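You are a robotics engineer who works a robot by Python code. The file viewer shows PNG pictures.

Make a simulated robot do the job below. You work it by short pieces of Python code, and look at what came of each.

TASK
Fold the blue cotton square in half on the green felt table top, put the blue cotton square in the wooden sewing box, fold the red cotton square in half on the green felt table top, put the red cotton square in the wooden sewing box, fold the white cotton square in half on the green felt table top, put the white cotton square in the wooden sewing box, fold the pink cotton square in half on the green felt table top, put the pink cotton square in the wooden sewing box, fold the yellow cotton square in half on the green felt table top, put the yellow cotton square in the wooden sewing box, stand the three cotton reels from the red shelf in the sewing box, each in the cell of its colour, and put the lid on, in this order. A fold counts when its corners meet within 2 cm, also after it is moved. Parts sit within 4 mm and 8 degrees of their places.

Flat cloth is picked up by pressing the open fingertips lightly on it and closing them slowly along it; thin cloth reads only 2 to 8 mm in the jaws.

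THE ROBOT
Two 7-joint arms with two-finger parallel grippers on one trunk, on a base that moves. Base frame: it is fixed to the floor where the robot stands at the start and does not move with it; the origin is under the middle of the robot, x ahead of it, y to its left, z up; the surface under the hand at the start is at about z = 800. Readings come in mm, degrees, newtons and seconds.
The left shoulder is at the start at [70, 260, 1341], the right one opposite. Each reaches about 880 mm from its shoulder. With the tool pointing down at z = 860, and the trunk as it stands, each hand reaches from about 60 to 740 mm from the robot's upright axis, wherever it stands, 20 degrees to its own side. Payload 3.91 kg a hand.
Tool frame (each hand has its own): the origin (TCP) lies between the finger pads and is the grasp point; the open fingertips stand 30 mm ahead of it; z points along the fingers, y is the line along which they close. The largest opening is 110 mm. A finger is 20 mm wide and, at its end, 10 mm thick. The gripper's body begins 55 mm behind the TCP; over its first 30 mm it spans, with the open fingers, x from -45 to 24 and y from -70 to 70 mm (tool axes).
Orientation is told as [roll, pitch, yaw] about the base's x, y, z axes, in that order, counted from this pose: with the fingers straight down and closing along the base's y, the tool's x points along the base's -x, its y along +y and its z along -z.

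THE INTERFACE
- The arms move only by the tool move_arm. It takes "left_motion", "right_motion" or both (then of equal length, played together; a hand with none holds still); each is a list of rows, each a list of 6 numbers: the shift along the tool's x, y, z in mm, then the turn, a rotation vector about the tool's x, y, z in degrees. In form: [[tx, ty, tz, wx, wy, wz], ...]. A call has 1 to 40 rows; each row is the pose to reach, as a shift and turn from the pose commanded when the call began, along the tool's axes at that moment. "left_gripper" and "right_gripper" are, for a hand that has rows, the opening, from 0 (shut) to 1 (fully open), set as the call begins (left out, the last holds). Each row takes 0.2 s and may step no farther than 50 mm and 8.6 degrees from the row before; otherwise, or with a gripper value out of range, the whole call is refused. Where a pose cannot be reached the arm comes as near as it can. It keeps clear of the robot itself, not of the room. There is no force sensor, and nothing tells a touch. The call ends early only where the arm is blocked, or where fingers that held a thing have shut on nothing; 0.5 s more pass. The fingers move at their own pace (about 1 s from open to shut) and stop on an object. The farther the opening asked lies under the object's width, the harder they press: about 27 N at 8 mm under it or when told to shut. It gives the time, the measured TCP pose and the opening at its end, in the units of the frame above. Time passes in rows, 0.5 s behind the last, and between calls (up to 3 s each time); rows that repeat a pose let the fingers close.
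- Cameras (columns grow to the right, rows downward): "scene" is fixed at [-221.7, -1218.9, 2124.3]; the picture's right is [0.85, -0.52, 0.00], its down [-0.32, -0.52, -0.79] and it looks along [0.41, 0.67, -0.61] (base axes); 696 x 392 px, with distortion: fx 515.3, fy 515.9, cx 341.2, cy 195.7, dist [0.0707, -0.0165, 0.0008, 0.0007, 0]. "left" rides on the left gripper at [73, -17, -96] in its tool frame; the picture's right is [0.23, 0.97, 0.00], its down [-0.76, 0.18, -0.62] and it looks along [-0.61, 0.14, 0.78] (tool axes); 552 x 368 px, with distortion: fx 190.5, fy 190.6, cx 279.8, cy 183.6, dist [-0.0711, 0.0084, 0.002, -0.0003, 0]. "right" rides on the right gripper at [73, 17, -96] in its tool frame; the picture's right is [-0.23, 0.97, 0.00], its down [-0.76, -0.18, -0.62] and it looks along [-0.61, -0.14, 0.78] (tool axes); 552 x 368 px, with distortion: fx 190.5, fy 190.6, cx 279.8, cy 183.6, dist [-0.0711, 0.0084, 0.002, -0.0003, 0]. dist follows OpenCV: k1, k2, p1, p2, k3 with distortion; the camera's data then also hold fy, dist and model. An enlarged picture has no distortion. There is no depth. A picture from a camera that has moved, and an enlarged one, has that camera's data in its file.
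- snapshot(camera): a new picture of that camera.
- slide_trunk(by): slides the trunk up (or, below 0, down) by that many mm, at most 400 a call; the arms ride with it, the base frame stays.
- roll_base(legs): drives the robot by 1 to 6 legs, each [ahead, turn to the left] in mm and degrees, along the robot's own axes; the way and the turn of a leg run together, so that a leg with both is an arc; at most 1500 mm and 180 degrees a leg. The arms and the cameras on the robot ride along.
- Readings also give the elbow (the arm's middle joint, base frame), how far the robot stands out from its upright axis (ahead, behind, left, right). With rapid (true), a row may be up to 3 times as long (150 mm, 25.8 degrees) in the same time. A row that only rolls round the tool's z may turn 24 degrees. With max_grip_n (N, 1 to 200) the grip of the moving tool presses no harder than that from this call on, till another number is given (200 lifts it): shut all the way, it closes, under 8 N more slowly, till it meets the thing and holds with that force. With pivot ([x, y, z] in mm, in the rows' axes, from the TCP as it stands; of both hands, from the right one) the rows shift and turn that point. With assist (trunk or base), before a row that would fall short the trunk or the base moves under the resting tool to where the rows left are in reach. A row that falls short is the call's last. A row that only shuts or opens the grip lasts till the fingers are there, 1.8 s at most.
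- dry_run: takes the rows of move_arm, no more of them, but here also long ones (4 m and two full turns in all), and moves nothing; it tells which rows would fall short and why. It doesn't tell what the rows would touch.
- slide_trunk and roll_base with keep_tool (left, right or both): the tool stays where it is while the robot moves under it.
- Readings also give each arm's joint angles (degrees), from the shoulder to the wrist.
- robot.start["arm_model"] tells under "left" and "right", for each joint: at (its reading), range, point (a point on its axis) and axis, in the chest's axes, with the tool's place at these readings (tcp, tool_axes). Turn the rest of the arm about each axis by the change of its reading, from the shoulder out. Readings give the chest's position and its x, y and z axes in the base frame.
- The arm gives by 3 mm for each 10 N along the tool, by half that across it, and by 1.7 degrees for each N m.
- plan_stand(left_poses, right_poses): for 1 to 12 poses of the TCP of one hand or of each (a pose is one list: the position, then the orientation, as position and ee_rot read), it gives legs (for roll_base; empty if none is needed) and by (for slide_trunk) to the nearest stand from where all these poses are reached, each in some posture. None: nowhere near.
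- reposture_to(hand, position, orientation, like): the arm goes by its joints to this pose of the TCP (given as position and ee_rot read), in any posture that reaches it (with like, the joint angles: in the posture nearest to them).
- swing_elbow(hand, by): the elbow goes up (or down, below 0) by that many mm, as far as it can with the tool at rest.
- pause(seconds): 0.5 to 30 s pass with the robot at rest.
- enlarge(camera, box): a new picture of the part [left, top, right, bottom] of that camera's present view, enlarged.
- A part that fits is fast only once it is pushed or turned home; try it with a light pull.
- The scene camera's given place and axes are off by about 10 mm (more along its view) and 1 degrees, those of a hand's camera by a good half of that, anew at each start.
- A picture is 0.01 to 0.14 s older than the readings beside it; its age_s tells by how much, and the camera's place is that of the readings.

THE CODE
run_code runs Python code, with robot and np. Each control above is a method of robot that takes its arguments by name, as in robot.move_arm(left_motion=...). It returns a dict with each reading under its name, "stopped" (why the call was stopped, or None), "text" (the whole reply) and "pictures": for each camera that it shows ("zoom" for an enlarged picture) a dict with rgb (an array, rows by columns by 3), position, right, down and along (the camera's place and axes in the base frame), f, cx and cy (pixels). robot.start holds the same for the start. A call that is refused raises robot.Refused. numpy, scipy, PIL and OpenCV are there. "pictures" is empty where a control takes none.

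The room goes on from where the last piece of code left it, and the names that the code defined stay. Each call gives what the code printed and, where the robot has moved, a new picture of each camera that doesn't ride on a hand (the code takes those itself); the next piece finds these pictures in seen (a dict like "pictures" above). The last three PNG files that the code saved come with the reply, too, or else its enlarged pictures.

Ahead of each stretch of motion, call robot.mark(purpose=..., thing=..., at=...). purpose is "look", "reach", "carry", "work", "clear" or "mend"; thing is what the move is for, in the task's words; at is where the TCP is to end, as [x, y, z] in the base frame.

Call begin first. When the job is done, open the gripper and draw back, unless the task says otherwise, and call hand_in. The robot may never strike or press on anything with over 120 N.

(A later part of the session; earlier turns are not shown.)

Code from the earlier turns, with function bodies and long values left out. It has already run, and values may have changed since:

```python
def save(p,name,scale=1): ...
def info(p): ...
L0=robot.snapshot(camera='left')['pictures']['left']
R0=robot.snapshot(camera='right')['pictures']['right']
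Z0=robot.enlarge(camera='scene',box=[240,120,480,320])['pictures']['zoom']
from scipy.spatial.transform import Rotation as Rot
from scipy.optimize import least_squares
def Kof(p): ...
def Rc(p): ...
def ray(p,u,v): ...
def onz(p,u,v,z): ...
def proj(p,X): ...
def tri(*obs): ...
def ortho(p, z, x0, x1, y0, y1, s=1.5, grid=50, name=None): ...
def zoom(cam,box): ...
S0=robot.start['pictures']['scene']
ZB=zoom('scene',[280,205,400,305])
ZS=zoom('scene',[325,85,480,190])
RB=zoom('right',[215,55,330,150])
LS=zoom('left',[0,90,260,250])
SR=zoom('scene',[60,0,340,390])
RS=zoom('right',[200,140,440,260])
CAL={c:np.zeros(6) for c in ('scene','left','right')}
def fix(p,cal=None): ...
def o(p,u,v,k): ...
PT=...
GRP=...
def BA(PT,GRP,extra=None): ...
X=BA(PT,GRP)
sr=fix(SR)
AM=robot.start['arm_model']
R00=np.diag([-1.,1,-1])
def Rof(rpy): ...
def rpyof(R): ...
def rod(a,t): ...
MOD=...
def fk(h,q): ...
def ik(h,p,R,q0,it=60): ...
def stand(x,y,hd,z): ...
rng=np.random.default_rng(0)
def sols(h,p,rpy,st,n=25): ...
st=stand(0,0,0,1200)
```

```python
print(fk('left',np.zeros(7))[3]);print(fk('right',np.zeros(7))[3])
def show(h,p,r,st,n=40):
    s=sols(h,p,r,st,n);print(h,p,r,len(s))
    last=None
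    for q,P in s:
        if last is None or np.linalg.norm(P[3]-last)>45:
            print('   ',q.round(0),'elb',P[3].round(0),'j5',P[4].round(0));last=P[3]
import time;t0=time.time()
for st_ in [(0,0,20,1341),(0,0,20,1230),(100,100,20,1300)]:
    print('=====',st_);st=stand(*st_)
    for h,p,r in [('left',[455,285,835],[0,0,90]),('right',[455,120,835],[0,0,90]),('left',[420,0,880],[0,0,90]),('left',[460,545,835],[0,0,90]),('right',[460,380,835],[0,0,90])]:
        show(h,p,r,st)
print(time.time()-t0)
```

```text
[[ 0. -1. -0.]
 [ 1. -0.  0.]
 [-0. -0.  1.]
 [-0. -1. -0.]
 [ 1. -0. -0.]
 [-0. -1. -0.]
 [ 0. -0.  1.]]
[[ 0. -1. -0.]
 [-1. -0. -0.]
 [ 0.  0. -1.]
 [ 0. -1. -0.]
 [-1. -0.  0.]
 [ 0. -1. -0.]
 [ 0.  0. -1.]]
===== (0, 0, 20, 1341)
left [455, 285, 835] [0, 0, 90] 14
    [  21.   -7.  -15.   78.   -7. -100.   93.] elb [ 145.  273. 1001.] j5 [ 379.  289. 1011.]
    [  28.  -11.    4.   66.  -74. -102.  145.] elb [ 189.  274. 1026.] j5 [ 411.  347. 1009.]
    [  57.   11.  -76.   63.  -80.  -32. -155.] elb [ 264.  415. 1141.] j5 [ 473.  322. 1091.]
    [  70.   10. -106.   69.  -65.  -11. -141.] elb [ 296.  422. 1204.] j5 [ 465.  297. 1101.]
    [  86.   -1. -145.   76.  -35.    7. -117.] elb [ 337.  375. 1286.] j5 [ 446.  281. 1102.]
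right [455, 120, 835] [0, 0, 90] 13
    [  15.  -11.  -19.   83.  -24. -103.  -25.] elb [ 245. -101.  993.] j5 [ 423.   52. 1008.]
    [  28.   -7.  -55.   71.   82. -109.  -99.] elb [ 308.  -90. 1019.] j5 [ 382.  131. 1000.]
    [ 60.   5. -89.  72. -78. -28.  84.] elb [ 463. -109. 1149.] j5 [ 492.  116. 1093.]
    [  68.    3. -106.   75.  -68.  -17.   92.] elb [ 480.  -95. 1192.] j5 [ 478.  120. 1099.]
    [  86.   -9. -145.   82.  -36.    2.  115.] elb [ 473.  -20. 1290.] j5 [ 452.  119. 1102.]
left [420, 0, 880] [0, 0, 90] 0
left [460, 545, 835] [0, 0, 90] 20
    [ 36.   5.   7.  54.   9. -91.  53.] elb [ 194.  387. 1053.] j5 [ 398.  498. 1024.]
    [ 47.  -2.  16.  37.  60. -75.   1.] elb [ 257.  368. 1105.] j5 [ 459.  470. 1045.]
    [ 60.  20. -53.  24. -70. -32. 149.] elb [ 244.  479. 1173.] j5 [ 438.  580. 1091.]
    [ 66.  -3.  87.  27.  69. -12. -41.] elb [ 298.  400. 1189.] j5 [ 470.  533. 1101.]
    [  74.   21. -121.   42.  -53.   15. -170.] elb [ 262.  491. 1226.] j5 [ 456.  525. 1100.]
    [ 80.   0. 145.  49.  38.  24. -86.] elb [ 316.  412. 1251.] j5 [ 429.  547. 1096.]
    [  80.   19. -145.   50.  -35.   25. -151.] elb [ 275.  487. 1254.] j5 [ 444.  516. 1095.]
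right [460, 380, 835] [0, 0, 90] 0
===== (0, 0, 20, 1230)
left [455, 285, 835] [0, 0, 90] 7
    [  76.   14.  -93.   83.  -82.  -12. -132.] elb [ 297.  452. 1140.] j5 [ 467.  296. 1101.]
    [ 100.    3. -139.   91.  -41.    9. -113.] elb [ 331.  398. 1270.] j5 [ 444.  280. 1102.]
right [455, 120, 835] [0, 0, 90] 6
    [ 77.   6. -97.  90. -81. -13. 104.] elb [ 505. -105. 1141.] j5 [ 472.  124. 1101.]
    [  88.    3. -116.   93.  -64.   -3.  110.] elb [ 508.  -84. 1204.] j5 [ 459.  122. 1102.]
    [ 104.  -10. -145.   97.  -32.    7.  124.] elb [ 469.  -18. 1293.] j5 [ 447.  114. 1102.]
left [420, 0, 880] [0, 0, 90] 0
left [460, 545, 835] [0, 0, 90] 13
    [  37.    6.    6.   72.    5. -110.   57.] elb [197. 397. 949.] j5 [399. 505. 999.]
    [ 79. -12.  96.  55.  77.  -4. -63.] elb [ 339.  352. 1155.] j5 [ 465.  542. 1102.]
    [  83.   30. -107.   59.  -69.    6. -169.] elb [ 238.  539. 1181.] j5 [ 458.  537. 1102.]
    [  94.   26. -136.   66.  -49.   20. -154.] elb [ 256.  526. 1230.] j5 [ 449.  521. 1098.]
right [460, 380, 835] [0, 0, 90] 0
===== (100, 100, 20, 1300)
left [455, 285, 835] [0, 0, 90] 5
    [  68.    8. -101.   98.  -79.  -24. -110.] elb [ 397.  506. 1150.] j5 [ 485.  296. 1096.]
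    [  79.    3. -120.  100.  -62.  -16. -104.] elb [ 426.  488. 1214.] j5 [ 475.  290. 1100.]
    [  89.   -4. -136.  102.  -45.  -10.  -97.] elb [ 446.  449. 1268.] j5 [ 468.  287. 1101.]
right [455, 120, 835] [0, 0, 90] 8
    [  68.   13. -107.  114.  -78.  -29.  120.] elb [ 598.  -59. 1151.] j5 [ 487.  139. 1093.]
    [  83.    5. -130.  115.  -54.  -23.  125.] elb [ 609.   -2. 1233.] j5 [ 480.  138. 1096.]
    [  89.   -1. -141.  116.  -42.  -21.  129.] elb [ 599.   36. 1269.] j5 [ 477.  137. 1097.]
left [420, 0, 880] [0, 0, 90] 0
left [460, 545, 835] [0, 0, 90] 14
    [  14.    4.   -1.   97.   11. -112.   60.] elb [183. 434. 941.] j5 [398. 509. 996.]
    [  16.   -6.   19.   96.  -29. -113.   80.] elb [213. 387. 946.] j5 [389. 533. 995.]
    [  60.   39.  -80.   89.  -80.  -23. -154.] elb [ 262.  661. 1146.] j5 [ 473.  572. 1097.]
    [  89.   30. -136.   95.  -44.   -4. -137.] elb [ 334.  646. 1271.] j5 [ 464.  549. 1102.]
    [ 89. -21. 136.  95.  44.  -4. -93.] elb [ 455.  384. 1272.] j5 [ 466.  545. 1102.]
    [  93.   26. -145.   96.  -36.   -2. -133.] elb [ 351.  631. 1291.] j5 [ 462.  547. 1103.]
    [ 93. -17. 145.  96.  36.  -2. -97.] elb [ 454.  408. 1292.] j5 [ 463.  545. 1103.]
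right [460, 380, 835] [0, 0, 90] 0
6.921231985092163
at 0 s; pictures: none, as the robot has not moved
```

```python
def ikp(h,p,R,q0,pref=None,it=80):
    # IK with a null-space pull away from the joint limits
    q=np.array(q0,float);rg=MOD[h]['rng'];mid=rg.mean(1);half=(rg[:,1]-rg[:,0])/2
    for k in range(it):
        t,Rt,P,A=fk(h,q)
        e=np.r_[(p-t)/300,Rot.from_matrix(R@Rt.T).as_rotvec()]
        J=np.vstack([np.cross(A,t-P).T/300,A.T]);Jp=J.T@np.linalg.inv(J@J.T+1e-3*np.eye(6))
        g=0.15*(np.exp(-(q-rg[:,0])/10)-np.exp(-(rg[:,1]-q)/10))
        g[4]-=0.1*np.radians(q[4])
        n=g-Jp@(J@g) if k<it-8 else 0*g
        dq=Jp@e+n
        if np.linalg.norm(e)<1e-3 and np.abs(n).max()<1.5e-3: break
        dq*=min(1,0.3/np.abs(dq).max());q=q+np.degrees(dq)
    t,Rt,P,A=fk(h,q)
    ok=np.linalg.norm(p-t)<3
    return q,(np.minimum(q-rg[:,0],rg[:,1]-q).min() if ok else -99)
SEED={'left':[25,0,-15,70,0,-95,90],'right':[25,0,-15,70,0,-95,-60]}
def RT(tilt=0,yaw=90,side=0): # tilt>0: fingers point forward
    return Rot.from_euler('y',-tilt,degrees=True).as_matrix()@Rot.from_euler('x',side,degrees=True).as_matrix()@Rof([0,0,yaw])
def evalst(st_,poses,verbose=False):
    c,Rs=stand(*st_);m=[]
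    for h,p,R in poses:
        q,mg=ikp(h,Rs.T@(np.array(p)-c),Rs.T@R,SEED[h]);P=fk(h,q)[2]@Rs.T+c
        m.append(mg)
        if verbose: print(h,p,q.round(0),round(mg),'elb',P[3].round(0),'j5',P[4].round(0))
    return min(m)
def pair(x,y,z,tilt=0,d=88): return [('left',[x,y+d,z],RT(tilt)),('right',[x,y-d,z],RT(tilt))]
blue=pair(455,203,835)+pair(455,203,980,20)+pair(385,203,845,10)
box=pair(370,-93,1040,25)+pair(485,-93,850,0)
res=[]
for x in (-100,-50,0):
  for hd in (0,7,14):
    for z in (1341,1390,1425):
        res.append((round(evalst((x,0,hd,z),blue)),round(evalst((x,0,hd,z),box)),x,hd,z))
for r in res: print(r)
evalst((0,0,7,1390),blue+box,True)
```

```text
(-7, -5, -100, 0, 1341)
(-99, 4, -100, 0, 1390)
(-99, -99, -100, 0, 1425)
(3, -7, -100, 7, 1341)
(1, -99, -100, 7, 1390)
(-99, -99, -100, 7, 1425)
(8, -99, -100, 14, 1341)
(9, -99, -100, 14, 1390)
(8, -99, -100, 14, 1425)
(-1, -9, -50, 0, 1341)
(-3, 0, -50, 0, 1390)
(-99, 6, -50, 0, 1425)
(5, -9, -50, 7, 1341)
(4, 2, -50, 7, 1390)
(3, 0, -50, 7, 1425)
(4, -10, -50, 14, 1341)
(10, -10, -50, 14, 1390)
(9, -99, -50, 14, 1425)
(1, -13, 0, 0, 1341)
(1, -4, 0, 0, 1390)
(0, 2, 0, 0, 1425)
(3, -12, 0, 7, 1341)
(6, -2, 0, 7, 1390)
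(6, 3, 0, 7, 1425)
(-1, -13, 0, 14, 1341)
(7, -6, 0, 14, 1390)
(11, -2, 0, 14, 1425)
left [455, 291, 835] [ 12.  -1.  -4.  84.   0. -96.  86.] 19 elb [ 144.  273. 1026.] j5 [ 378.  286. 1017.]
right [455, 115, 835] [ 22. -17. -35.  61.  -2. -88. -43.] 6 elb [ 241. -107. 1068.] j5 [ 402.   58. 1028.]
left [455, 291, 980] [   7.   -1.   -3.  116.    2. -103.   84.] 12 elb [ 113.  266. 1018.] j5 [ 325.  283. 1117.]
right [455, 115, 980] [  27.   -7.  -56.   93.    3. -105.  -29.] 10 elb [ 274. -158. 1065.] j5 [ 362.   50. 1127.]
left [385, 291, 845] [ -4.  -1.  -2. 104.   1. -90.  84.] 22 elb [  43.  261. 1010.] j5 [ 276.  283. 1019.]
right [385, 115, 845] [ 16.  -8. -56.  80.   1. -90. -28.] 15 elb [ 209. -161. 1037.] j5 [ 316.   46. 1025.]
left [370, -5, 1040] [  25.   -1.  -68.  118.    2. -117.  150.] -2 elb [ 212.  251. 1053.] j5 [ 273.   55. 1166.]
right [370, -181, 1040] [  -6.   16.  -22.  146.   -2. -113.  -55.] -2 elb [ 105. -345. 1023.] j5 [ 250. -222. 1160.]
left [485, -5, 850] [ 24. -18. -34.  59.  -1. -89. 122.] 5 elb [ 221.  156. 1077.] j5 [ 420.   37. 1041.]
right [485, -181, 850] [   7.   -0.   -3.   92.   -0. -100.  -80.] 15 elb [ 179. -236. 1019.] j5 [ 410. -195. 1027.]
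at 0 s; pictures: none, as the robot has not moved
```

```python
ST=dict(robot.start)
for h,p in (('left',[440,291,980]),('right',[440,115,980])):
  for st_ in [(0,0,10,1400)]:
    c,Rs=stand(*st_)
    q1,mg=ikp(h,Rs.T@(np.array(p)-c),Rs.T@RT(10),SEED[h]);q0=np.array(ST[h+'_joint angles'])
    print(h,q1,mg)
    for s in np.linspace(0,1,11):
        t,R,P,A=fk(h,q0+(q1-q0)*s);print('  ',(Rs@t+c).round(0),(Rs@P[3]+c).round(0),(Rs@P[5]+c).round(0),(Rs@R[:,2]).round(1))
```

```text
left [  10.9   -1.2   -6.9  110.     1.8 -111.    85.4] 4.042650918928729
   [ 469.  450. 1466.] [ 217.  424. 1687.] [ 469.  449. 1656.] [ 0.  0. -1.]
   [ 543.  382. 1371.] [ 282.  416. 1636.] [ 532.  368. 1560.] [ 0.1  0.1 -1. ]
   [ 594.  277. 1285.] [ 334.  406. 1571.] [ 557.  282. 1471.] [ 0.2 -0.  -1. ]
   [ 615.  154. 1228.] [ 368.  395. 1496.] [ 552.  202. 1401.] [ 0.3 -0.3 -0.9]
   [ 617.   44. 1217.] [ 386.  382. 1416.] [ 531.  137. 1357.] [ 0.5 -0.5 -0.7]
   [ 620.  -20. 1240.] [ 384.  368. 1334.] [ 507.   97. 1337.] [ 0.6 -0.6 -0.5]
   [ 635.  -18. 1264.] [ 364.  352. 1255.] [ 491.   87. 1328.] [ 0.8 -0.6 -0.3]
   [ 650.   43. 1251.] [ 327.  335. 1181.] [ 483.  108. 1316.] [ 0.9 -0.3 -0.3]
   [ 636.  138. 1185.] [ 273.  316. 1118.] [ 476.  155. 1286.] [ 0.8 -0.1 -0.5]
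   [ 567.  230. 1081.] [ 205.  296. 1068.] [ 456.  220. 1235.] [ 0.6  0.1 -0.8]
   [440. 291. 980.] [ 126.  274. 1034.] [ 407.  291. 1167.] [ 0.2  0.  -1. ]
right [  21.8   -9.2  -46.3   93.5    3.6 -109.6  -36.6] 5.384255654477499
   [ 315.   27. 1543.] [ 241. -231. 1758.] [ 315.   27. 1733.] [-0.  0. -1.]
   [ 358.   98. 1490.] [ 318. -207. 1718.] [ 356.   65. 1677.] [ 0.   0.2 -1. ]
   [ 377.  176. 1447.] [ 383. -185. 1661.] [ 383.   97. 1619.] [-0.   0.4 -0.9]
   [ 383.  249. 1423.] [ 434. -166. 1589.] [ 399.  122. 1564.] [-0.1  0.7 -0.7]
   [ 395.  305. 1417.] [ 466. -150. 1507.] [ 409.  140. 1512.] [-0.1  0.9 -0.5]
   [ 428.  335. 1412.] [ 478. -139. 1419.] [ 415.  153. 1462.] [ 0.1  1.  -0.3]
   [ 481.  336. 1386.] [ 470. -131. 1331.] [ 421.  158. 1413.] [ 0.3  0.9 -0.1]
   [ 535.  308. 1321.] [ 441. -128. 1246.] [ 426.  158. 1362.] [ 0.6  0.8 -0.2]
   [ 560.  255. 1215.] [ 393. -127. 1171.] [ 429.  150. 1304.] [ 0.7  0.6 -0.5]
   [ 530.  187. 1090.] [ 330. -130. 1110.] [ 424.  136. 1239.] [ 0.6  0.3 -0.8]
   [440. 115. 980.] [ 254. -136. 1064.] [ 407.  115. 1167.] [ 0.2  0.  -1. ]
at 0 s; pictures: none, as the robot has not moved
```

```python
def upd(r):
    global ST
    ST=dict(r)
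    return r
def rep(r=None):
    r=r or ST
    print('t',r['t'],'stopped',r['stopped'],'base',r['robot x, y, heading'],'chest',r['chest position'])
    for h in ('left','right'): print(' ',h,r[h+'_position'],r[h+'_ee_rot'],'open',r[h+'_opening'],'q',np.round(r[h+'_joint angles']),'elb',r[h+'_elbow'])
def snap(c):
    p=robot.snapshot(camera=c)['pictures'][c];p['cam']=c;return p
def zoom(cam,box):
    p=robot.enlarge(camera=cam,box=[int(b) for b in box])['pictures']['zoom'];p['cam']=cam;return p
def curst():
    return np.array(ST['chest position'],float),np.array(ST['chest axes'],float).T
robot.mark(purpose='reach',thing='blue cotton square',at=[430,291,960])
upd(robot.slide_trunk(by=59));upd(robot.roll_base(legs=[[0,10]]));rep()
c,Rs=curst()
q1,mg=ikp('left',Rs.T@(np.array([430,291,960])-c),Rs.T@RT(15),SEED['left']);print(q1,mg)
try:
    upd(robot.reposture_to(hand='left',position=[430,291,960],orientation=[float(a) for a in rpyof(RT(15))],like=[float(a) for a in q1]));print(ST['text']);
except robot.Refused as e: print('refused',e)
```

```text
t 2.9 stopped None base [1.2, -5.3, 10.2] chest [-0.9, 2.7, 1399.7]
  left [466.4, 455.8, 1465.1] [-0.1, -0.2, 10.2] open 110.0 q [ 147.   21. -147.   74.  -84.   56.  118.] elb [215.0, 425.0, 1687.0]
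  right [314.1, 32.1, 1542.9] [-0.1, 0.1, 10.2] open 110.0 q [ 161.    6. -101.   99.  -71.   70. -171.] elb [242.0, -229.0, 1757.0]
[   6.1   -1.1   -7.   111.6    1.6 -102.9   85.2] 12.142362271362558
t: 6.5
left_position: [598.3, 261.8, 1169.5]
left_ee_rot: [3.7, -61.4, -57.1]
left_opening: 110.0
left_joint angles: [63.5, 43.3, -64.8, 93.5, -39.6, 4.4, 64.1]
left_elbow: [245.0, 552.0, 1281.0]
right_position: [315.7, 29.2, 1542.7]
right_ee_rot: [0.0, 0.1, 10.2]
right_opening: 110.0
right_joint angles: [161.1, 5.9, -100.4, 99.1, -71.3, 69.3, -171.1]
right_elbow: [243.0, -229.0, 1757.0]
trunk travel left (down, up): [-910.0, 30.0]
robot x, y, heading: [1.2, -5.3, 10.2]
stands out: [710.0, 280.0, 580.0, 330.0]
chest position: [0.5, 0.2, 1400.1]
chest axes: [[0.9839, 0.1788, -0.0003], [-0.1788, 0.9839, -0.0001], [0.0003, 0.0001, 1.0]]
stopped (left hand): the arm was blocked; the commanded pose is now the measured one
at 6 s; pictures: scene
```

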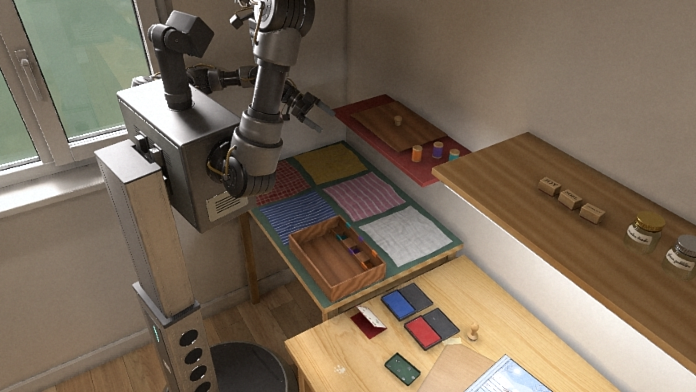

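```python
c,Rs=curst()
t,R,P,A=fk('left',ST['left_joint angles']);print(Rs@t+c,rpyof(Rs@R),ST['left_ee_rot']);print(P@Rs.T+c)
print(rpyof(RT(15)))
a=zoom('scene',[150,20,400,190]);save(a,'a.png',1.7)
b=snap('right');save(b,'b.png',2)
l=snap('left');save(l,'c.png',2)
```

```text
[ 598.1  262.1 1169.3] [  3.7 -61.4 -57. ] [3.7, -61.4, -57.1]
[[  35.6  197.3 1400.2]
 [  22.7  268.5 1400.2]
 [  81.5  358.3 1363.3]
 [ 245.2  551.9 1280.4]
 [ 452.7  445.  1299.3]
 [ 497.4  395.1 1260.2]
 [ 526.5  356.6 1233.8]]
[-15.   0.  90.]
at 6 s; pictures: a.png, b.png, c.png
```

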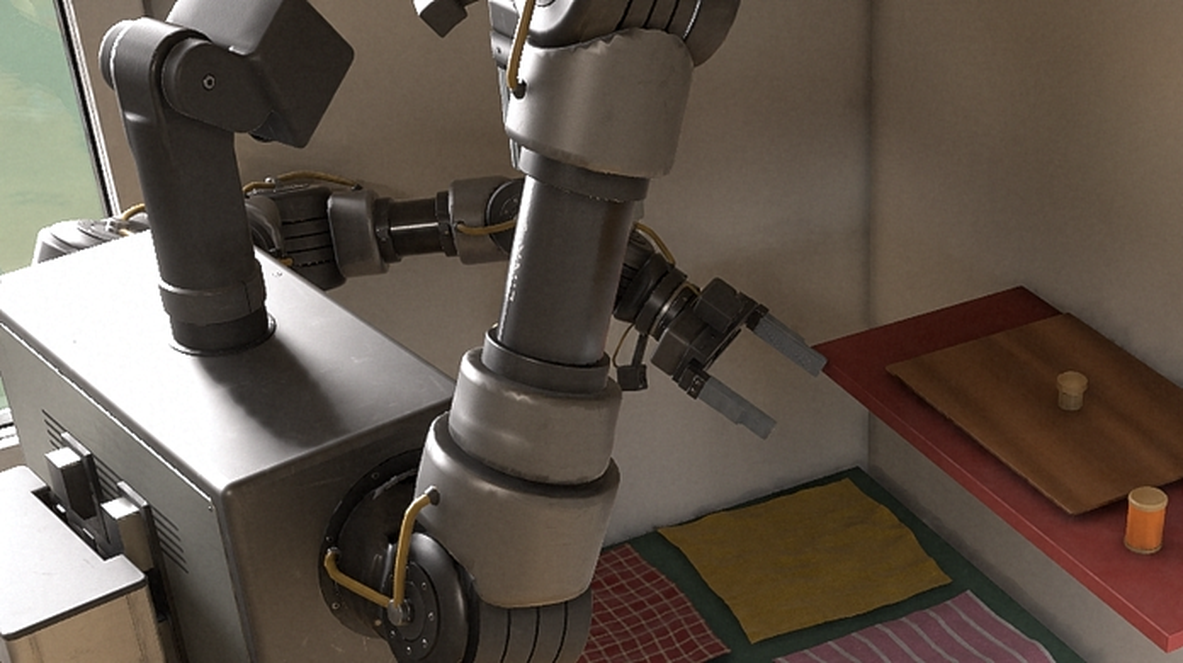

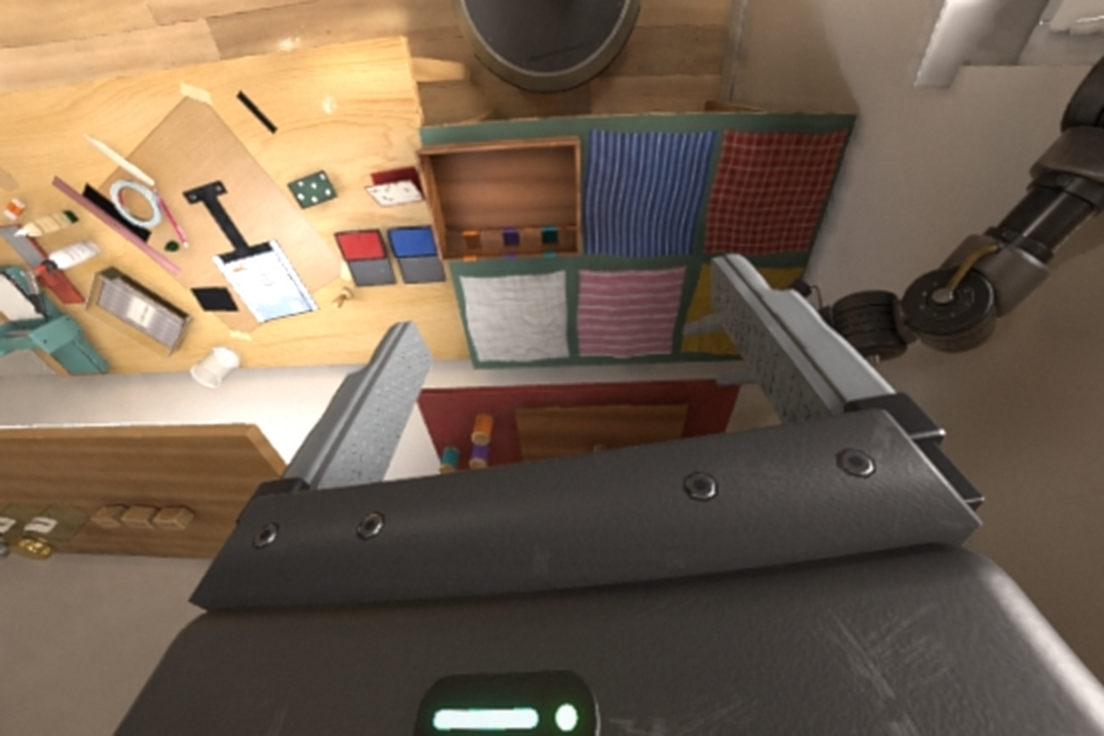

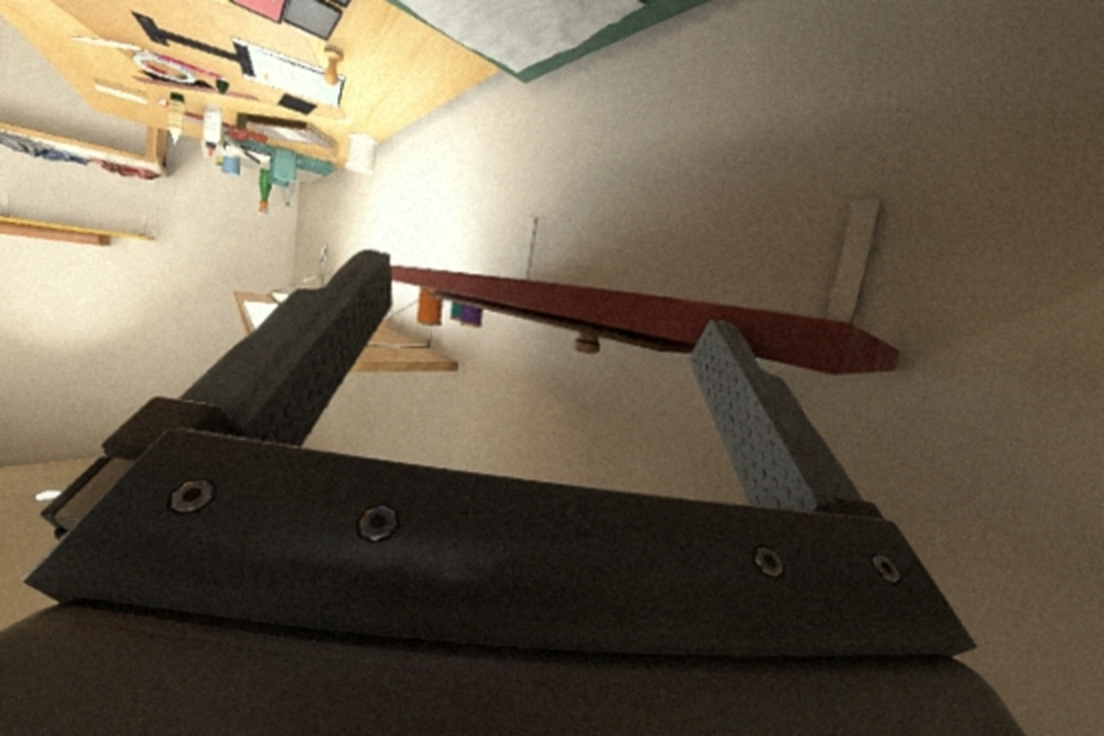

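```python
def tips(p,R,op): return [p+R@np.array([0,s*(op/2+10),30]) for s in (-1,1)]
print(tips(Rs@t+c,Rs@R,110))
def nullpath(h,q,sgn,n=14,step=6):
    p0,R0_,_,_=fk(h,q);q=np.array(q,float);prev=None;out=[]
    for i in range(n):
        t,Rt,P,A=fk(h,q);J=np.vstack([np.cross(A,t-P).T/300,A.T]);v=np.linalg.svd(J)[2][-1]
        if prev is None:
            dz=fk(h,q+v)[2][3][2]-P[3][2];v=v*np.sign(dz)*sgn
        elif v@prev<0: v=-v
        prev=v;q,ok=ik(h,p0,R0_,q+step*v);out.append((q.copy(),fk(h,q)[2][3]))
    return out
for q,e in nullpath('left',ST['left_joint angles'],-1,20,7): print(q.round(0),(Rs@e+c).round(0))
```

```text
[array([ 561.6,  202.7, 1153. ]), array([ 666.4,  279.5, 1157. ])]
[ 61.  42. -60.  93. -43.   3.  62.] [ 245.  547. 1269.]
[ 58.  41. -55.  93. -47.   2.  61.] [ 244.  542. 1257.]
[ 56.  40. -50.  92. -50.   1.  59.] [ 244.  535. 1246.]
[ 54.  38. -45.  92. -54.  -1.  57.] [ 245.  528. 1235.]
[ 52.  36. -40.  91. -57.  -2.  56.] [ 246.  520. 1224.]
[ 50.  34. -36.  90. -61.  -4.  54.] [ 247.  511. 1213.]
[ 49.  32. -31.  90. -65.  -6.  52.] [ 249.  501. 1203.]
[ 47.  30. -26.  89. -68.  -8.  50.] [ 251.  491. 1194.]
[ 46.  28. -22.  88. -72. -10.  49.] [ 254.  479. 1185.]
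[ 45.  25. -17.  88. -76. -12.  47.] [ 257.  467. 1177.]
[ 44.  23. -13.  87. -79. -15.  46.] [ 261.  455. 1170.]
[ 44.  21. -10.  86. -82. -17.  45.] [ 264.  445. 1166.]
[ 44.  21. -10.  86. -82. -17.  45.] [ 264.  446. 1166.]
[ 44.  21. -10.  86. -82. -17.  45.] [ 264.  446. 1166.]
[ 44.  21. -10.  86. -82. -17.  45.] [ 264.  446. 1166.]
[ 44.  21. -10.  86. -82. -17.  45.] [ 264.  446. 1166.]
[ 44.  21. -10.  86. -82. -17.  45.] [ 264.  446. 1166.]
[ 44.  21. -10.  86. -82. -17.  45.] [ 264.  446. 1166.]
[ 44.  21. -10.  86. -82. -17.  45.] [ 264.  446. 1166.]
[ 44.  21. -10.  86. -82. -17.  45.] [ 264.  446. 1166.]
at 6 s; pictures: none, as the robot has not moved
```

```python
from scipy.spatial.transform import Slerp
CMD={}
def meas(h): return np.array(ST[h+'_position'],float),Rof(ST[h+'_ee_rot'])
def sync(*hs):
    for h in hs or ('left','right'): CMD[h]=meas(h)
def ang(A,B): return np.degrees(Rot.from_matrix(A.T@B).magnitude())
def rows_of(h,poses):
    p0,R0_=CMD[h]
    return [[float(v) for v in np.r_[R0_.T@(np.array(p)-p0),Rot.from_matrix(R0_.T@R).as_rotvec(degrees=True)]] for p,R in poses]
def plan(way,v=40,w=7,ease=True,smooth=True):
    # way: {hand:[(p,R),...]} equal lengths; returns poses per row
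    hs=list(way);W={h:[CMD[h]]+[(np.array(p,float),R) for p,R in way[h]] for h in hs};n=len(W[hs[0]])
    d=[max(max(np.linalg.norm(W[h][i+1][0]-W[h][i][0])/v,ang(W[h][i][1],W[h][i+1][1])/w,1e-3) for h in hs) for i in range(n-1)]
    s=np.r_[0,np.cumsum(d)];T=s[-1]
    N=int(np.ceil(T+(1.5 if ease and T>1.5 else 0)))
    vel=np.ones(N)
    if ease and N>=4: vel[0]=.55;vel[-1]=.35;vel[-2]=.75
    u=np.cumsum(vel)/vel.sum()*T;u[-1]=T
    out={}
    for h in hs:
        Pp=np.array([a for a,b in W[h]]);sl=Slerp(s,Rot.from_matrix([b for a,b in W[h]]))
        if smooth and n>2:
            from scipy.interpolate import PchipInterpolator as PC
            pp=PC(s,Pp)(u)
        else: pp=np.array([np.interp(u,s,Pp[:,k]) for k in range(3)]).T
        out[h]=[(pp[i],sl(min(u[i],T)).as_matrix()) for i in range(N)]
    return out
def run(P,grip=None,dry=False,quiet=False,**kw):
    a={h+'_motion':rows_of(h,P[h]) for h in P}
    if dry:
        r=robot.dry_run(**a);print('DRY:',r['text']);return r
    for h,g in (grip or {}).items(): a[h+'_gripper']=float(g)/110
    r=upd(robot.move_arm(**a,**kw))
    for h in P: CMD[h]=P[h][-1]
    if r['stopped']: print('!!',r['text']);sync(*P)
    elif not quiet: rep()
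    return r
def go(way,grip=None,dry=False,quiet=False,v=40,w=7,ease=True,smooth=True,**kw):
    return run(plan(way,v,w,ease,smooth),grip,dry,quiet,**kw)
robot.mark(purpose='mend',thing='left arm away from wall and shelf',at=[540,255,1130])
upd(robot.swing_elbow(hand='left',by=-85));rep();sync()
qa=np.array(ST['left_joint angles'])
for s in np.linspace(0,1,9):
    t,R,P,A=fk('left',qa+(q1-qa)*s);print('  ',(Rs@t+c).round(0),(Rs@P[3]+c).round(0),rpyof(Rs@R),[x.round(0) for x in tips(Rs@t+c,Rs@R,110)])
```

```text
t 7.8 stopped None base [1.2, -5.3, 10.2] chest [0.4, 0.0, 1399.5]
  left [598.1, 260.8, 1169.4] [3.6, -61.4, -57.1] open 110.0 q [ 48.  32. -30.  90. -66.  -6.  52.] elb [250.0, 498.0, 1200.0]
  right [315.7, 28.9, 1542.8] [0.0, 0.1, 10.2] open 110.0 q [ 161.    6. -101.   99.  -71.   70. -171.] elb [242.0, -229.0, 1757.0]
   [ 598.  261. 1170.] [ 250.  498. 1201.] [  3.6 -61.5 -57.1] [array([ 561.,  201., 1154.]), array([ 666.,  278., 1158.])]
   [ 622.  250. 1160.] [ 244.  474. 1169.] [ -2.2 -64.2 -39.2] [array([ 599.,  183., 1148.]), array([ 685.,  281., 1146.])]
   [ 636.  251. 1149.] [ 232.  448. 1139.] [-15.7 -64.6 -13.1] [array([ 630.,  179., 1144.]), array([ 689.,  294., 1129.])]
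   [ 639.  261. 1132.] [ 217.  420. 1111.] [-30.3 -60.3  14.6] [array([ 651.,  190., 1135.]), array([ 678.,  313., 1103.])]
   [ 627.  277. 1107.] [ 198.  392. 1087.] [-38.2 -51.1  36.3] [array([ 657.,  213., 1117.]), array([ 648.,  332., 1067.])]
   [ 599.  293. 1073.] [ 175.  362. 1065.] [-39.1 -39.1  52.2] [array([ 647.,  242., 1087.]), array([ 599.,  345., 1023.])]
   [ 556.  304. 1034.] [ 150.  332. 1048.] [-34.9 -25.7  65. ] [array([ 618.,  269., 1045.]), array([535., 343., 978.])]
   [499. 303. 994.] [ 123.  301. 1035.] [-26.7 -12.3  77.1] [array([568., 287., 996.]), array([458., 325., 939.])]
   [431. 289. 961.] [  94.  270. 1027.] [-14.9  -0.1  90. ] [array([501., 289., 948.]), array([376., 290., 915.])]
at 8 s; pictures: scene
```

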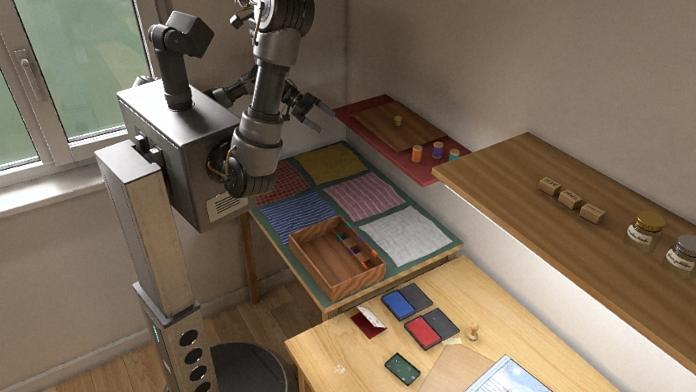

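```python
def sim(h,poses,q=None,st=None,pr=True):
    c,Rs=st or curst();q=np.array(ST[h+'_joint angles'] if q is None else q,float);out=[]
    for p,R in poses:
        q,ok=ik(h,Rs.T@(p-c),Rs.T@R,q);P=fk(h,q)[2]@Rs.T+c;out.append((q,P,ok))
        if pr: print('  ',p.round(0),q.round(0),'elb',P[3].round(0),'j5',P[4].round(0),ok)
    return out
def Rq(s): return Rs@fk('left',qa+(q1-qa)*s)[1]
W=[([585,245,1140],Rq(0.1)),([575,255,1095],Rq(0.35)),([555,275,1050],Rq(0.6))]
P=plan({'left':W},v=35,w=7);sim('left',P['left']);run(P,dry=True)
```

```text
[ 593.  253. 1158.] [ 45.  31. -29.  94. -62. -10.  54.] elb [ 237.  494. 1183.] j5 [ 447.  443. 1275.] True
   [ 585.  245. 1140.] [ 39.  31. -28.  99. -56. -17.  56.] elb [ 216.  486. 1156.] j5 [ 424.  427. 1246.] True
   [ 582.  246. 1128.] [ 34.  30. -26. 102. -52. -22.  59.] elb [ 200.  480. 1139.] j5 [ 408.  418. 1226.] True
   [ 580.  248. 1118.] [ 31.  29. -25. 104. -48. -27.  60.] elb [ 186.  471. 1124.] j5 [ 395.  408. 1209.] True
   [ 578.  250. 1109.] [ 28.  27. -24. 105. -44. -32.  62.] elb [ 174.  462. 1110.] j5 [ 383.  398. 1193.] True
   [ 576.  253. 1100.] [ 25.  26. -24. 107. -39. -37.  62.] elb [ 162.  450. 1097.] j5 [ 372.  386. 1179.] True
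   [ 574.  256. 1092.] [ 22.  24. -23. 108. -34. -42.  63.] elb [ 152.  437. 1085.] j5 [ 363.  374. 1166.] True
   [ 571.  259. 1083.] [ 20.  22. -23. 109. -31. -46.  65.] elb [ 146.  426. 1077.] j5 [ 356.  363. 1158.] True
   [ 567.  263. 1074.] [ 19.  21. -22. 109. -28. -51.  66.] elb [ 140.  414. 1069.] j5 [ 351.  353. 1150.] True
   [ 564.  266. 1066.] [ 17.  19. -22. 110. -24. -55.  67.] elb [ 135.  402. 1062.] j5 [ 346.  342. 1143.] True
   [ 560.  270. 1058.] [ 16.  17. -22. 110. -20. -59.  68.] elb [ 131.  391. 1057.] j5 [ 342.  331. 1137.] True
   [ 557.  273. 1053.] [ 15.  16. -22. 110. -16. -62.  68.] elb [ 128.  383. 1053.] j5 [ 340.  323. 1133.] True
   [ 555.  275. 1050.] [ 15.  16. -22. 110. -14. -64.  68.] elb [ 128.  380. 1052.] j5 [ 339.  319. 1132.] True
DRY: every row is in reach
at 8 s; pictures: scene
```

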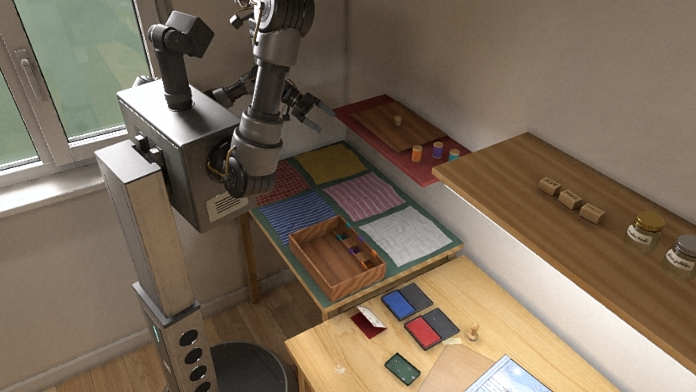

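```python
robot.mark(purpose='reach',thing='blue cotton square',at=[440,291,950])
run(P,grip={'left':55})
L1=snap('left');save(L1,'a.png',2)
```

```text
t 10.9 stopped None base [1.2, -5.3, 10.2] chest [0.2, 0.2, 1399.7]
  left [554.6, 275.3, 1050.0] [-39.5, -41.9, 49.6] open 55.4 q [ 14.  15. -22. 110. -12. -64.  66.] elb [125.0, 375.0, 1050.0]
  right [315.4, 29.1, 1542.8] [0.0, 0.1, 10.2] open 110.0 q [ 161.    6. -100.   99.  -71.   69. -171.] elb [242.0, -229.0, 1757.0]
at 11 s; pictures: scene, a.png
```

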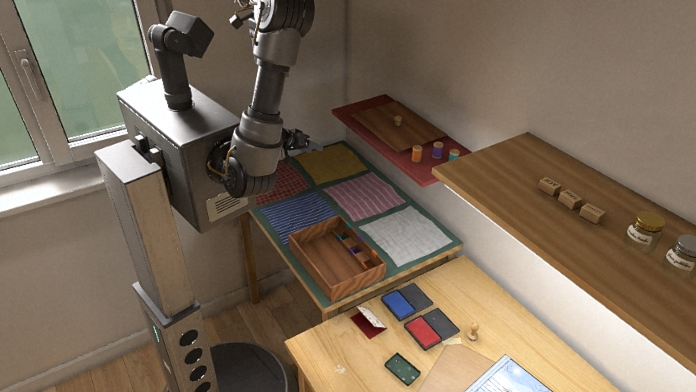

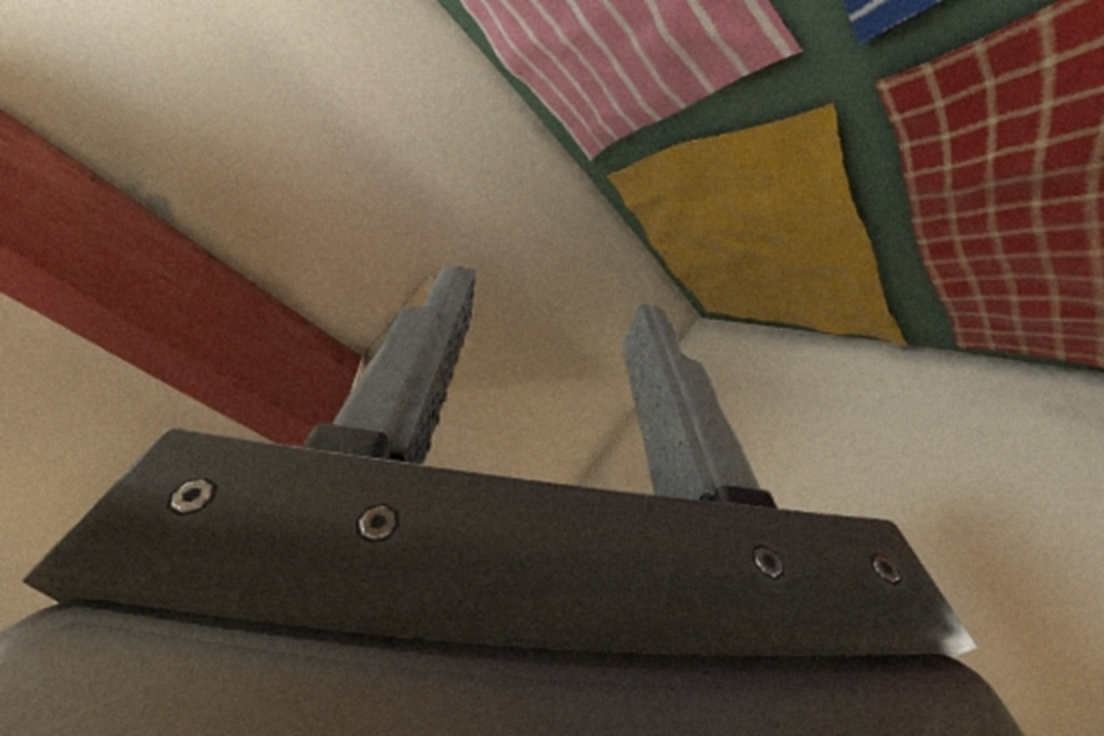

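```python
c,Rs=curst()
qr0=np.array(ST['right_joint angles'])
qr1,mg=ikp('right',Rs.T@(np.array([440,115,950])-c),Rs.T@RT(10),SEED['right']);print(qr1,mg)
best=[]
for trial in range(150):
    dm=rng.normal(0,1,7)*np.array([20,12,20,20,20,25,10]) if trial else np.zeros(7)
    ss=np.linspace(0,1,15)[1:];Q=[qr0+(qr1-qr0)*s+dm*4*s*(1-s) for s in ss]
    rg=MOD['right']['rng']
    if any((q<rg[:,0]+0.5).any() or (q>rg[:,1]-2).any() for q in Q): continue
    F=[fk('right',q) for q in Q];Wp=[(Rs@f[0]+c,Rs@f[1]) for f in F];pp=np.array([w_[0] for w_ in Wp])
    if pp[:,0].max()>570 or pp[:,1].max()>230 or pp[:,2].min()<945: continue
    if min((Rs@f[2][3]+c)[1]-(-330) for f in F)<-150: continue
    o_=sim('right',Wp,pr=False)
    if not all(x[2] for x in o_): continue
    L=np.linalg.norm(np.diff(pp,axis=0),axis=1).sum();A_=sum(ang(Wp[i][1],Wp[i+1][1]) for i in range(len(Wp)-1))
    mgn=min(np.minimum(x[0]-rg[:,0],rg[:,1]-x[0])[:6].min() for x in o_)
    best.append((L/40+A_/7-mgn*0.5+np.abs(o_[-1][0]-qr1).max()*0.1,L,A_,mgn,dm,Wp))
best.sort(key=lambda b:b[0]);print(len(best),[b[:4] for b in best[:4]])
WR=best[0][5];sim('right',WR);print([rpyof(w_[1]).round(0) for w_ in WR])
```

```text
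[  20.4   -8.3  -46.5   90.2    3.1 -104.8  -35.9] 10.193092596986503
5 [(np.float64(57.67781128834045), np.float64(769.2547527641627), np.float64(276.6499543301676), np.float64(9.209994445242614)), (np.float64(61.20492094644992), np.float64(647.1927960907019), np.float64(273.74602236708984), np.float64(2.121431181546299)), (np.float64(80.33188306168661), np.float64(1200.3588481067043), np.float64(328.1062136414724), np.float64(5.329272597115505)), (np.float64(82.15657999545955), np.float64(1350.526254930659), np.float64(339.08325846757054), np.float64(8.231691424775349))]
   [ 365.   14. 1516.] [ 152.   12. -101.  100.  -71.   64. -163.] elb [ 301. -256. 1730.] j5 [ 318.  -23. 1743.] True
   [ 409.    6. 1477.] [ 143.   16. -101.  100.  -70.   58. -154.] elb [ 353. -278. 1694.] j5 [ 380.  -46. 1710.] True
   [ 446.    7. 1430.] [ 134.   20. -101.  101.  -67.   51. -144.] elb [ 396. -294. 1651.] j5 [ 433.  -64. 1665.] True
   [ 474.   17. 1378.] [ 125.   23. -100.  101.  -63.   43. -135.] elb [ 430. -305. 1603.] j5 [ 474.  -75. 1613.] True
   [ 496.   37. 1327.] [ 116.   24.  -99.  101.  -57.   34. -125.] elb [ 456. -310. 1553.] j5 [ 504.  -81. 1556.] True
   [ 511.   67. 1278.] [ 107.   24.  -97.  101.  -51.   24. -115.] elb [ 475. -309. 1501.] j5 [ 523.  -80. 1496.] True
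   [ 521.  103. 1236.] [  98.   24.  -96.  101.  -45.   12. -105.] elb [ 487. -302. 1447.] j5 [ 531.  -73. 1436.] True
   [ 529.  143. 1203.] [ 89.  22. -93. 100. -37.  -0. -94.] elb [ 492. -291. 1392.] j5 [ 528.  -60. 1377.] True
   [ 538.  181. 1179.] [ 80.  20. -91. 100. -29. -14. -84.] elb [ 488. -275. 1336.] j5 [ 517.  -43. 1322.] True
   [ 549.  207. 1159.] [ 71.  16. -88.  98. -21. -29. -72.] elb [ 476. -255. 1282.] j5 [ 497.  -22. 1272.] True
   [ 561.  213. 1132.] [ 63.  12. -84.  97. -15. -46. -58.] elb [ 455. -233. 1231.] j5 [ 473.    0. 1230.] True
   [ 561.  196. 1086.] [ 53.   8. -75.  95. -18. -63. -39.] elb [ 420. -210. 1176.] j5 [ 451.   21. 1198.] True
   [ 528.  158. 1019.] [ 36.  -0. -54.  91. -30. -83. -22.] elb [ 342. -174. 1103.] j5 [ 430.   35. 1163.] True
   [440. 115. 950.] [  18.  -13.  -32.   89.  -32. -106.  -14.] elb [ 230. -118. 1060.] j5 [ 392.   43. 1113.] True
[array([ 4.,  5., -1.]), array([  7.,  10., -11.]), array([  9.,  15., -21.]), array([ 10.,  20., -31.]), array([ 11.,  26., -42.]), array([ 11.,  33., -53.]), array([  9.,  41., -67.]), array([  3.,  49., -87.]), array([ -14.,   56., -117.]), array([ -40.,   54., -158.]), array([-55.,  40., 169.]), array([-53.,  21., 143.]), array([-38.,   4., 118.]), array([-10.,  -0.,  90.])]
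at 11 s; pictures: none, as the robot has not moved
```

```python
dm=best[0][4]
ss=np.linspace(0,1,29)[1:];Q=[qr0+(qr1-qr0)*s+dm*4*s*(1-s) for s in ss]
WR=[(Rs@fk('right',q)[0]+c,Rs@fk('right',q)[1]) for q in Q];WR[-1]=(np.array([440,115,950.]),RT(10))
sync('right')
PR=plan({'right':WR},v=46,w=8.0)['right'];PL=plan({'left':[([505,288,1000],Rq(0.83)),([440,291,950],RT(10))]},v=30,w=6)['left']
print(len(PR),len(PL));o_=sim('left',PL,pr=False);print(o_[-1][0]);o_=sim('right',PR,pr=False);print(o_[-1][0],all(x[2] for x in o_))
PL=PL+[PL[-1]]*(len(PR)-len(PL))
P={'left':PL,'right':PR}
r=run(P,dry=True)
if 'every row is in reach' in r['text']:
    run(P,grip={'right':55})
    L2=snap('left');R2=snap('right');save(L2,'a.png',2);save(R2,'b.png',2)
```

```text
38 14
[   9.5    0.    -9.4  106.1    6.4 -105.6   83.1]
[  18.6  -10.6  -39.    89.9  -15.6 -105.1  -24.5] True
DRY: right hand would fall short: row 24, 25, 26, 27, 28, 29, 30, 31, 32, 33, 34, 35, 36, 37, 38 (row 24: joint 2 at its end (1 is at the shoulder); short by 5.0 mm and 194.0 degrees; another posture of the arm reaches the last pose; with assist the robot looks for a place from which the rows are in reach)
at 11 s; pictures: scene
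```

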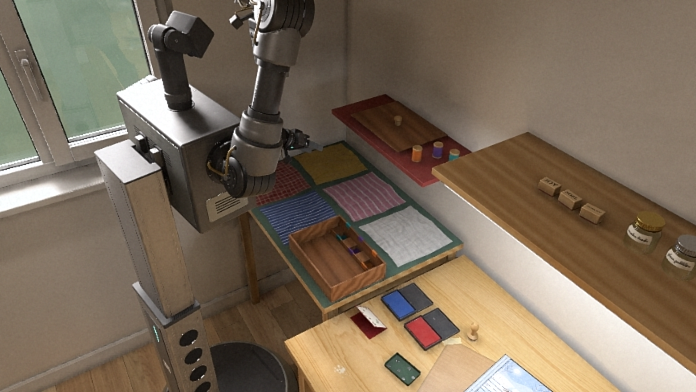

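```python
P1={'left':PL[:18],'right':PR[:18]};P2={'right':PR[18:]}
r=run(P1,dry=True)
if 'every row is in reach' in r['text']:
    r=run(P1,grip={'right':55})
    if not r['stopped']:
        R1=snap('right')
        o_=sim('right',P2['right'],pr=False);print(o_[-1][0])
        r=run(P2,dry=True)
        if 'every row is in reach' in r['text']:
            run(P2)
    L2=snap('left');R2=snap('right');save(L2,'a.png',2);save(R2,'b.png',2)
```

```text
DRY: every row is in reach
t 15.0 stopped None base [1.2, -5.3, 10.2] chest [0.2, 0.0, 1399.7]
  left [440.5, 291.0, 949.9] [-10.3, 0.1, 90.1] open 55.4 q [  10.    1.  -11.  106.    9. -105.   82.] elb [114.0, 284.0, 1032.0]
  right [542.0, 195.0, 1169.9] [-26.2, 56.8, -135.7] open 55.0 q [ 77.  18. -90.  99. -24. -21. -78.] elb [485.0, -266.0, 1315.0]
[  18.5  -10.9  -38.5   89.8  -17.  -105.1  -23.6]
DRY: every row is in reach
t 20.1 stopped None base [1.2, -5.3, 10.2] chest [0.1, 0.2, 1400.6]
  left [440.5, 291.0, 949.9] [-10.3, 0.1, 90.0] open 55.4 q [  10.    1.  -11.  106.    9. -105.   82.] elb [114.0, 284.0, 1033.0]
  right [439.1, 115.1, 950.2] [-10.0, 0.1, 89.9] open 55.0 q [  21.   -8.  -49.   90.   10. -105.  -39.] elb [253.0, -143.0, 1061.0]
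at 20 s; pictures: scene, a.png, b.png
```

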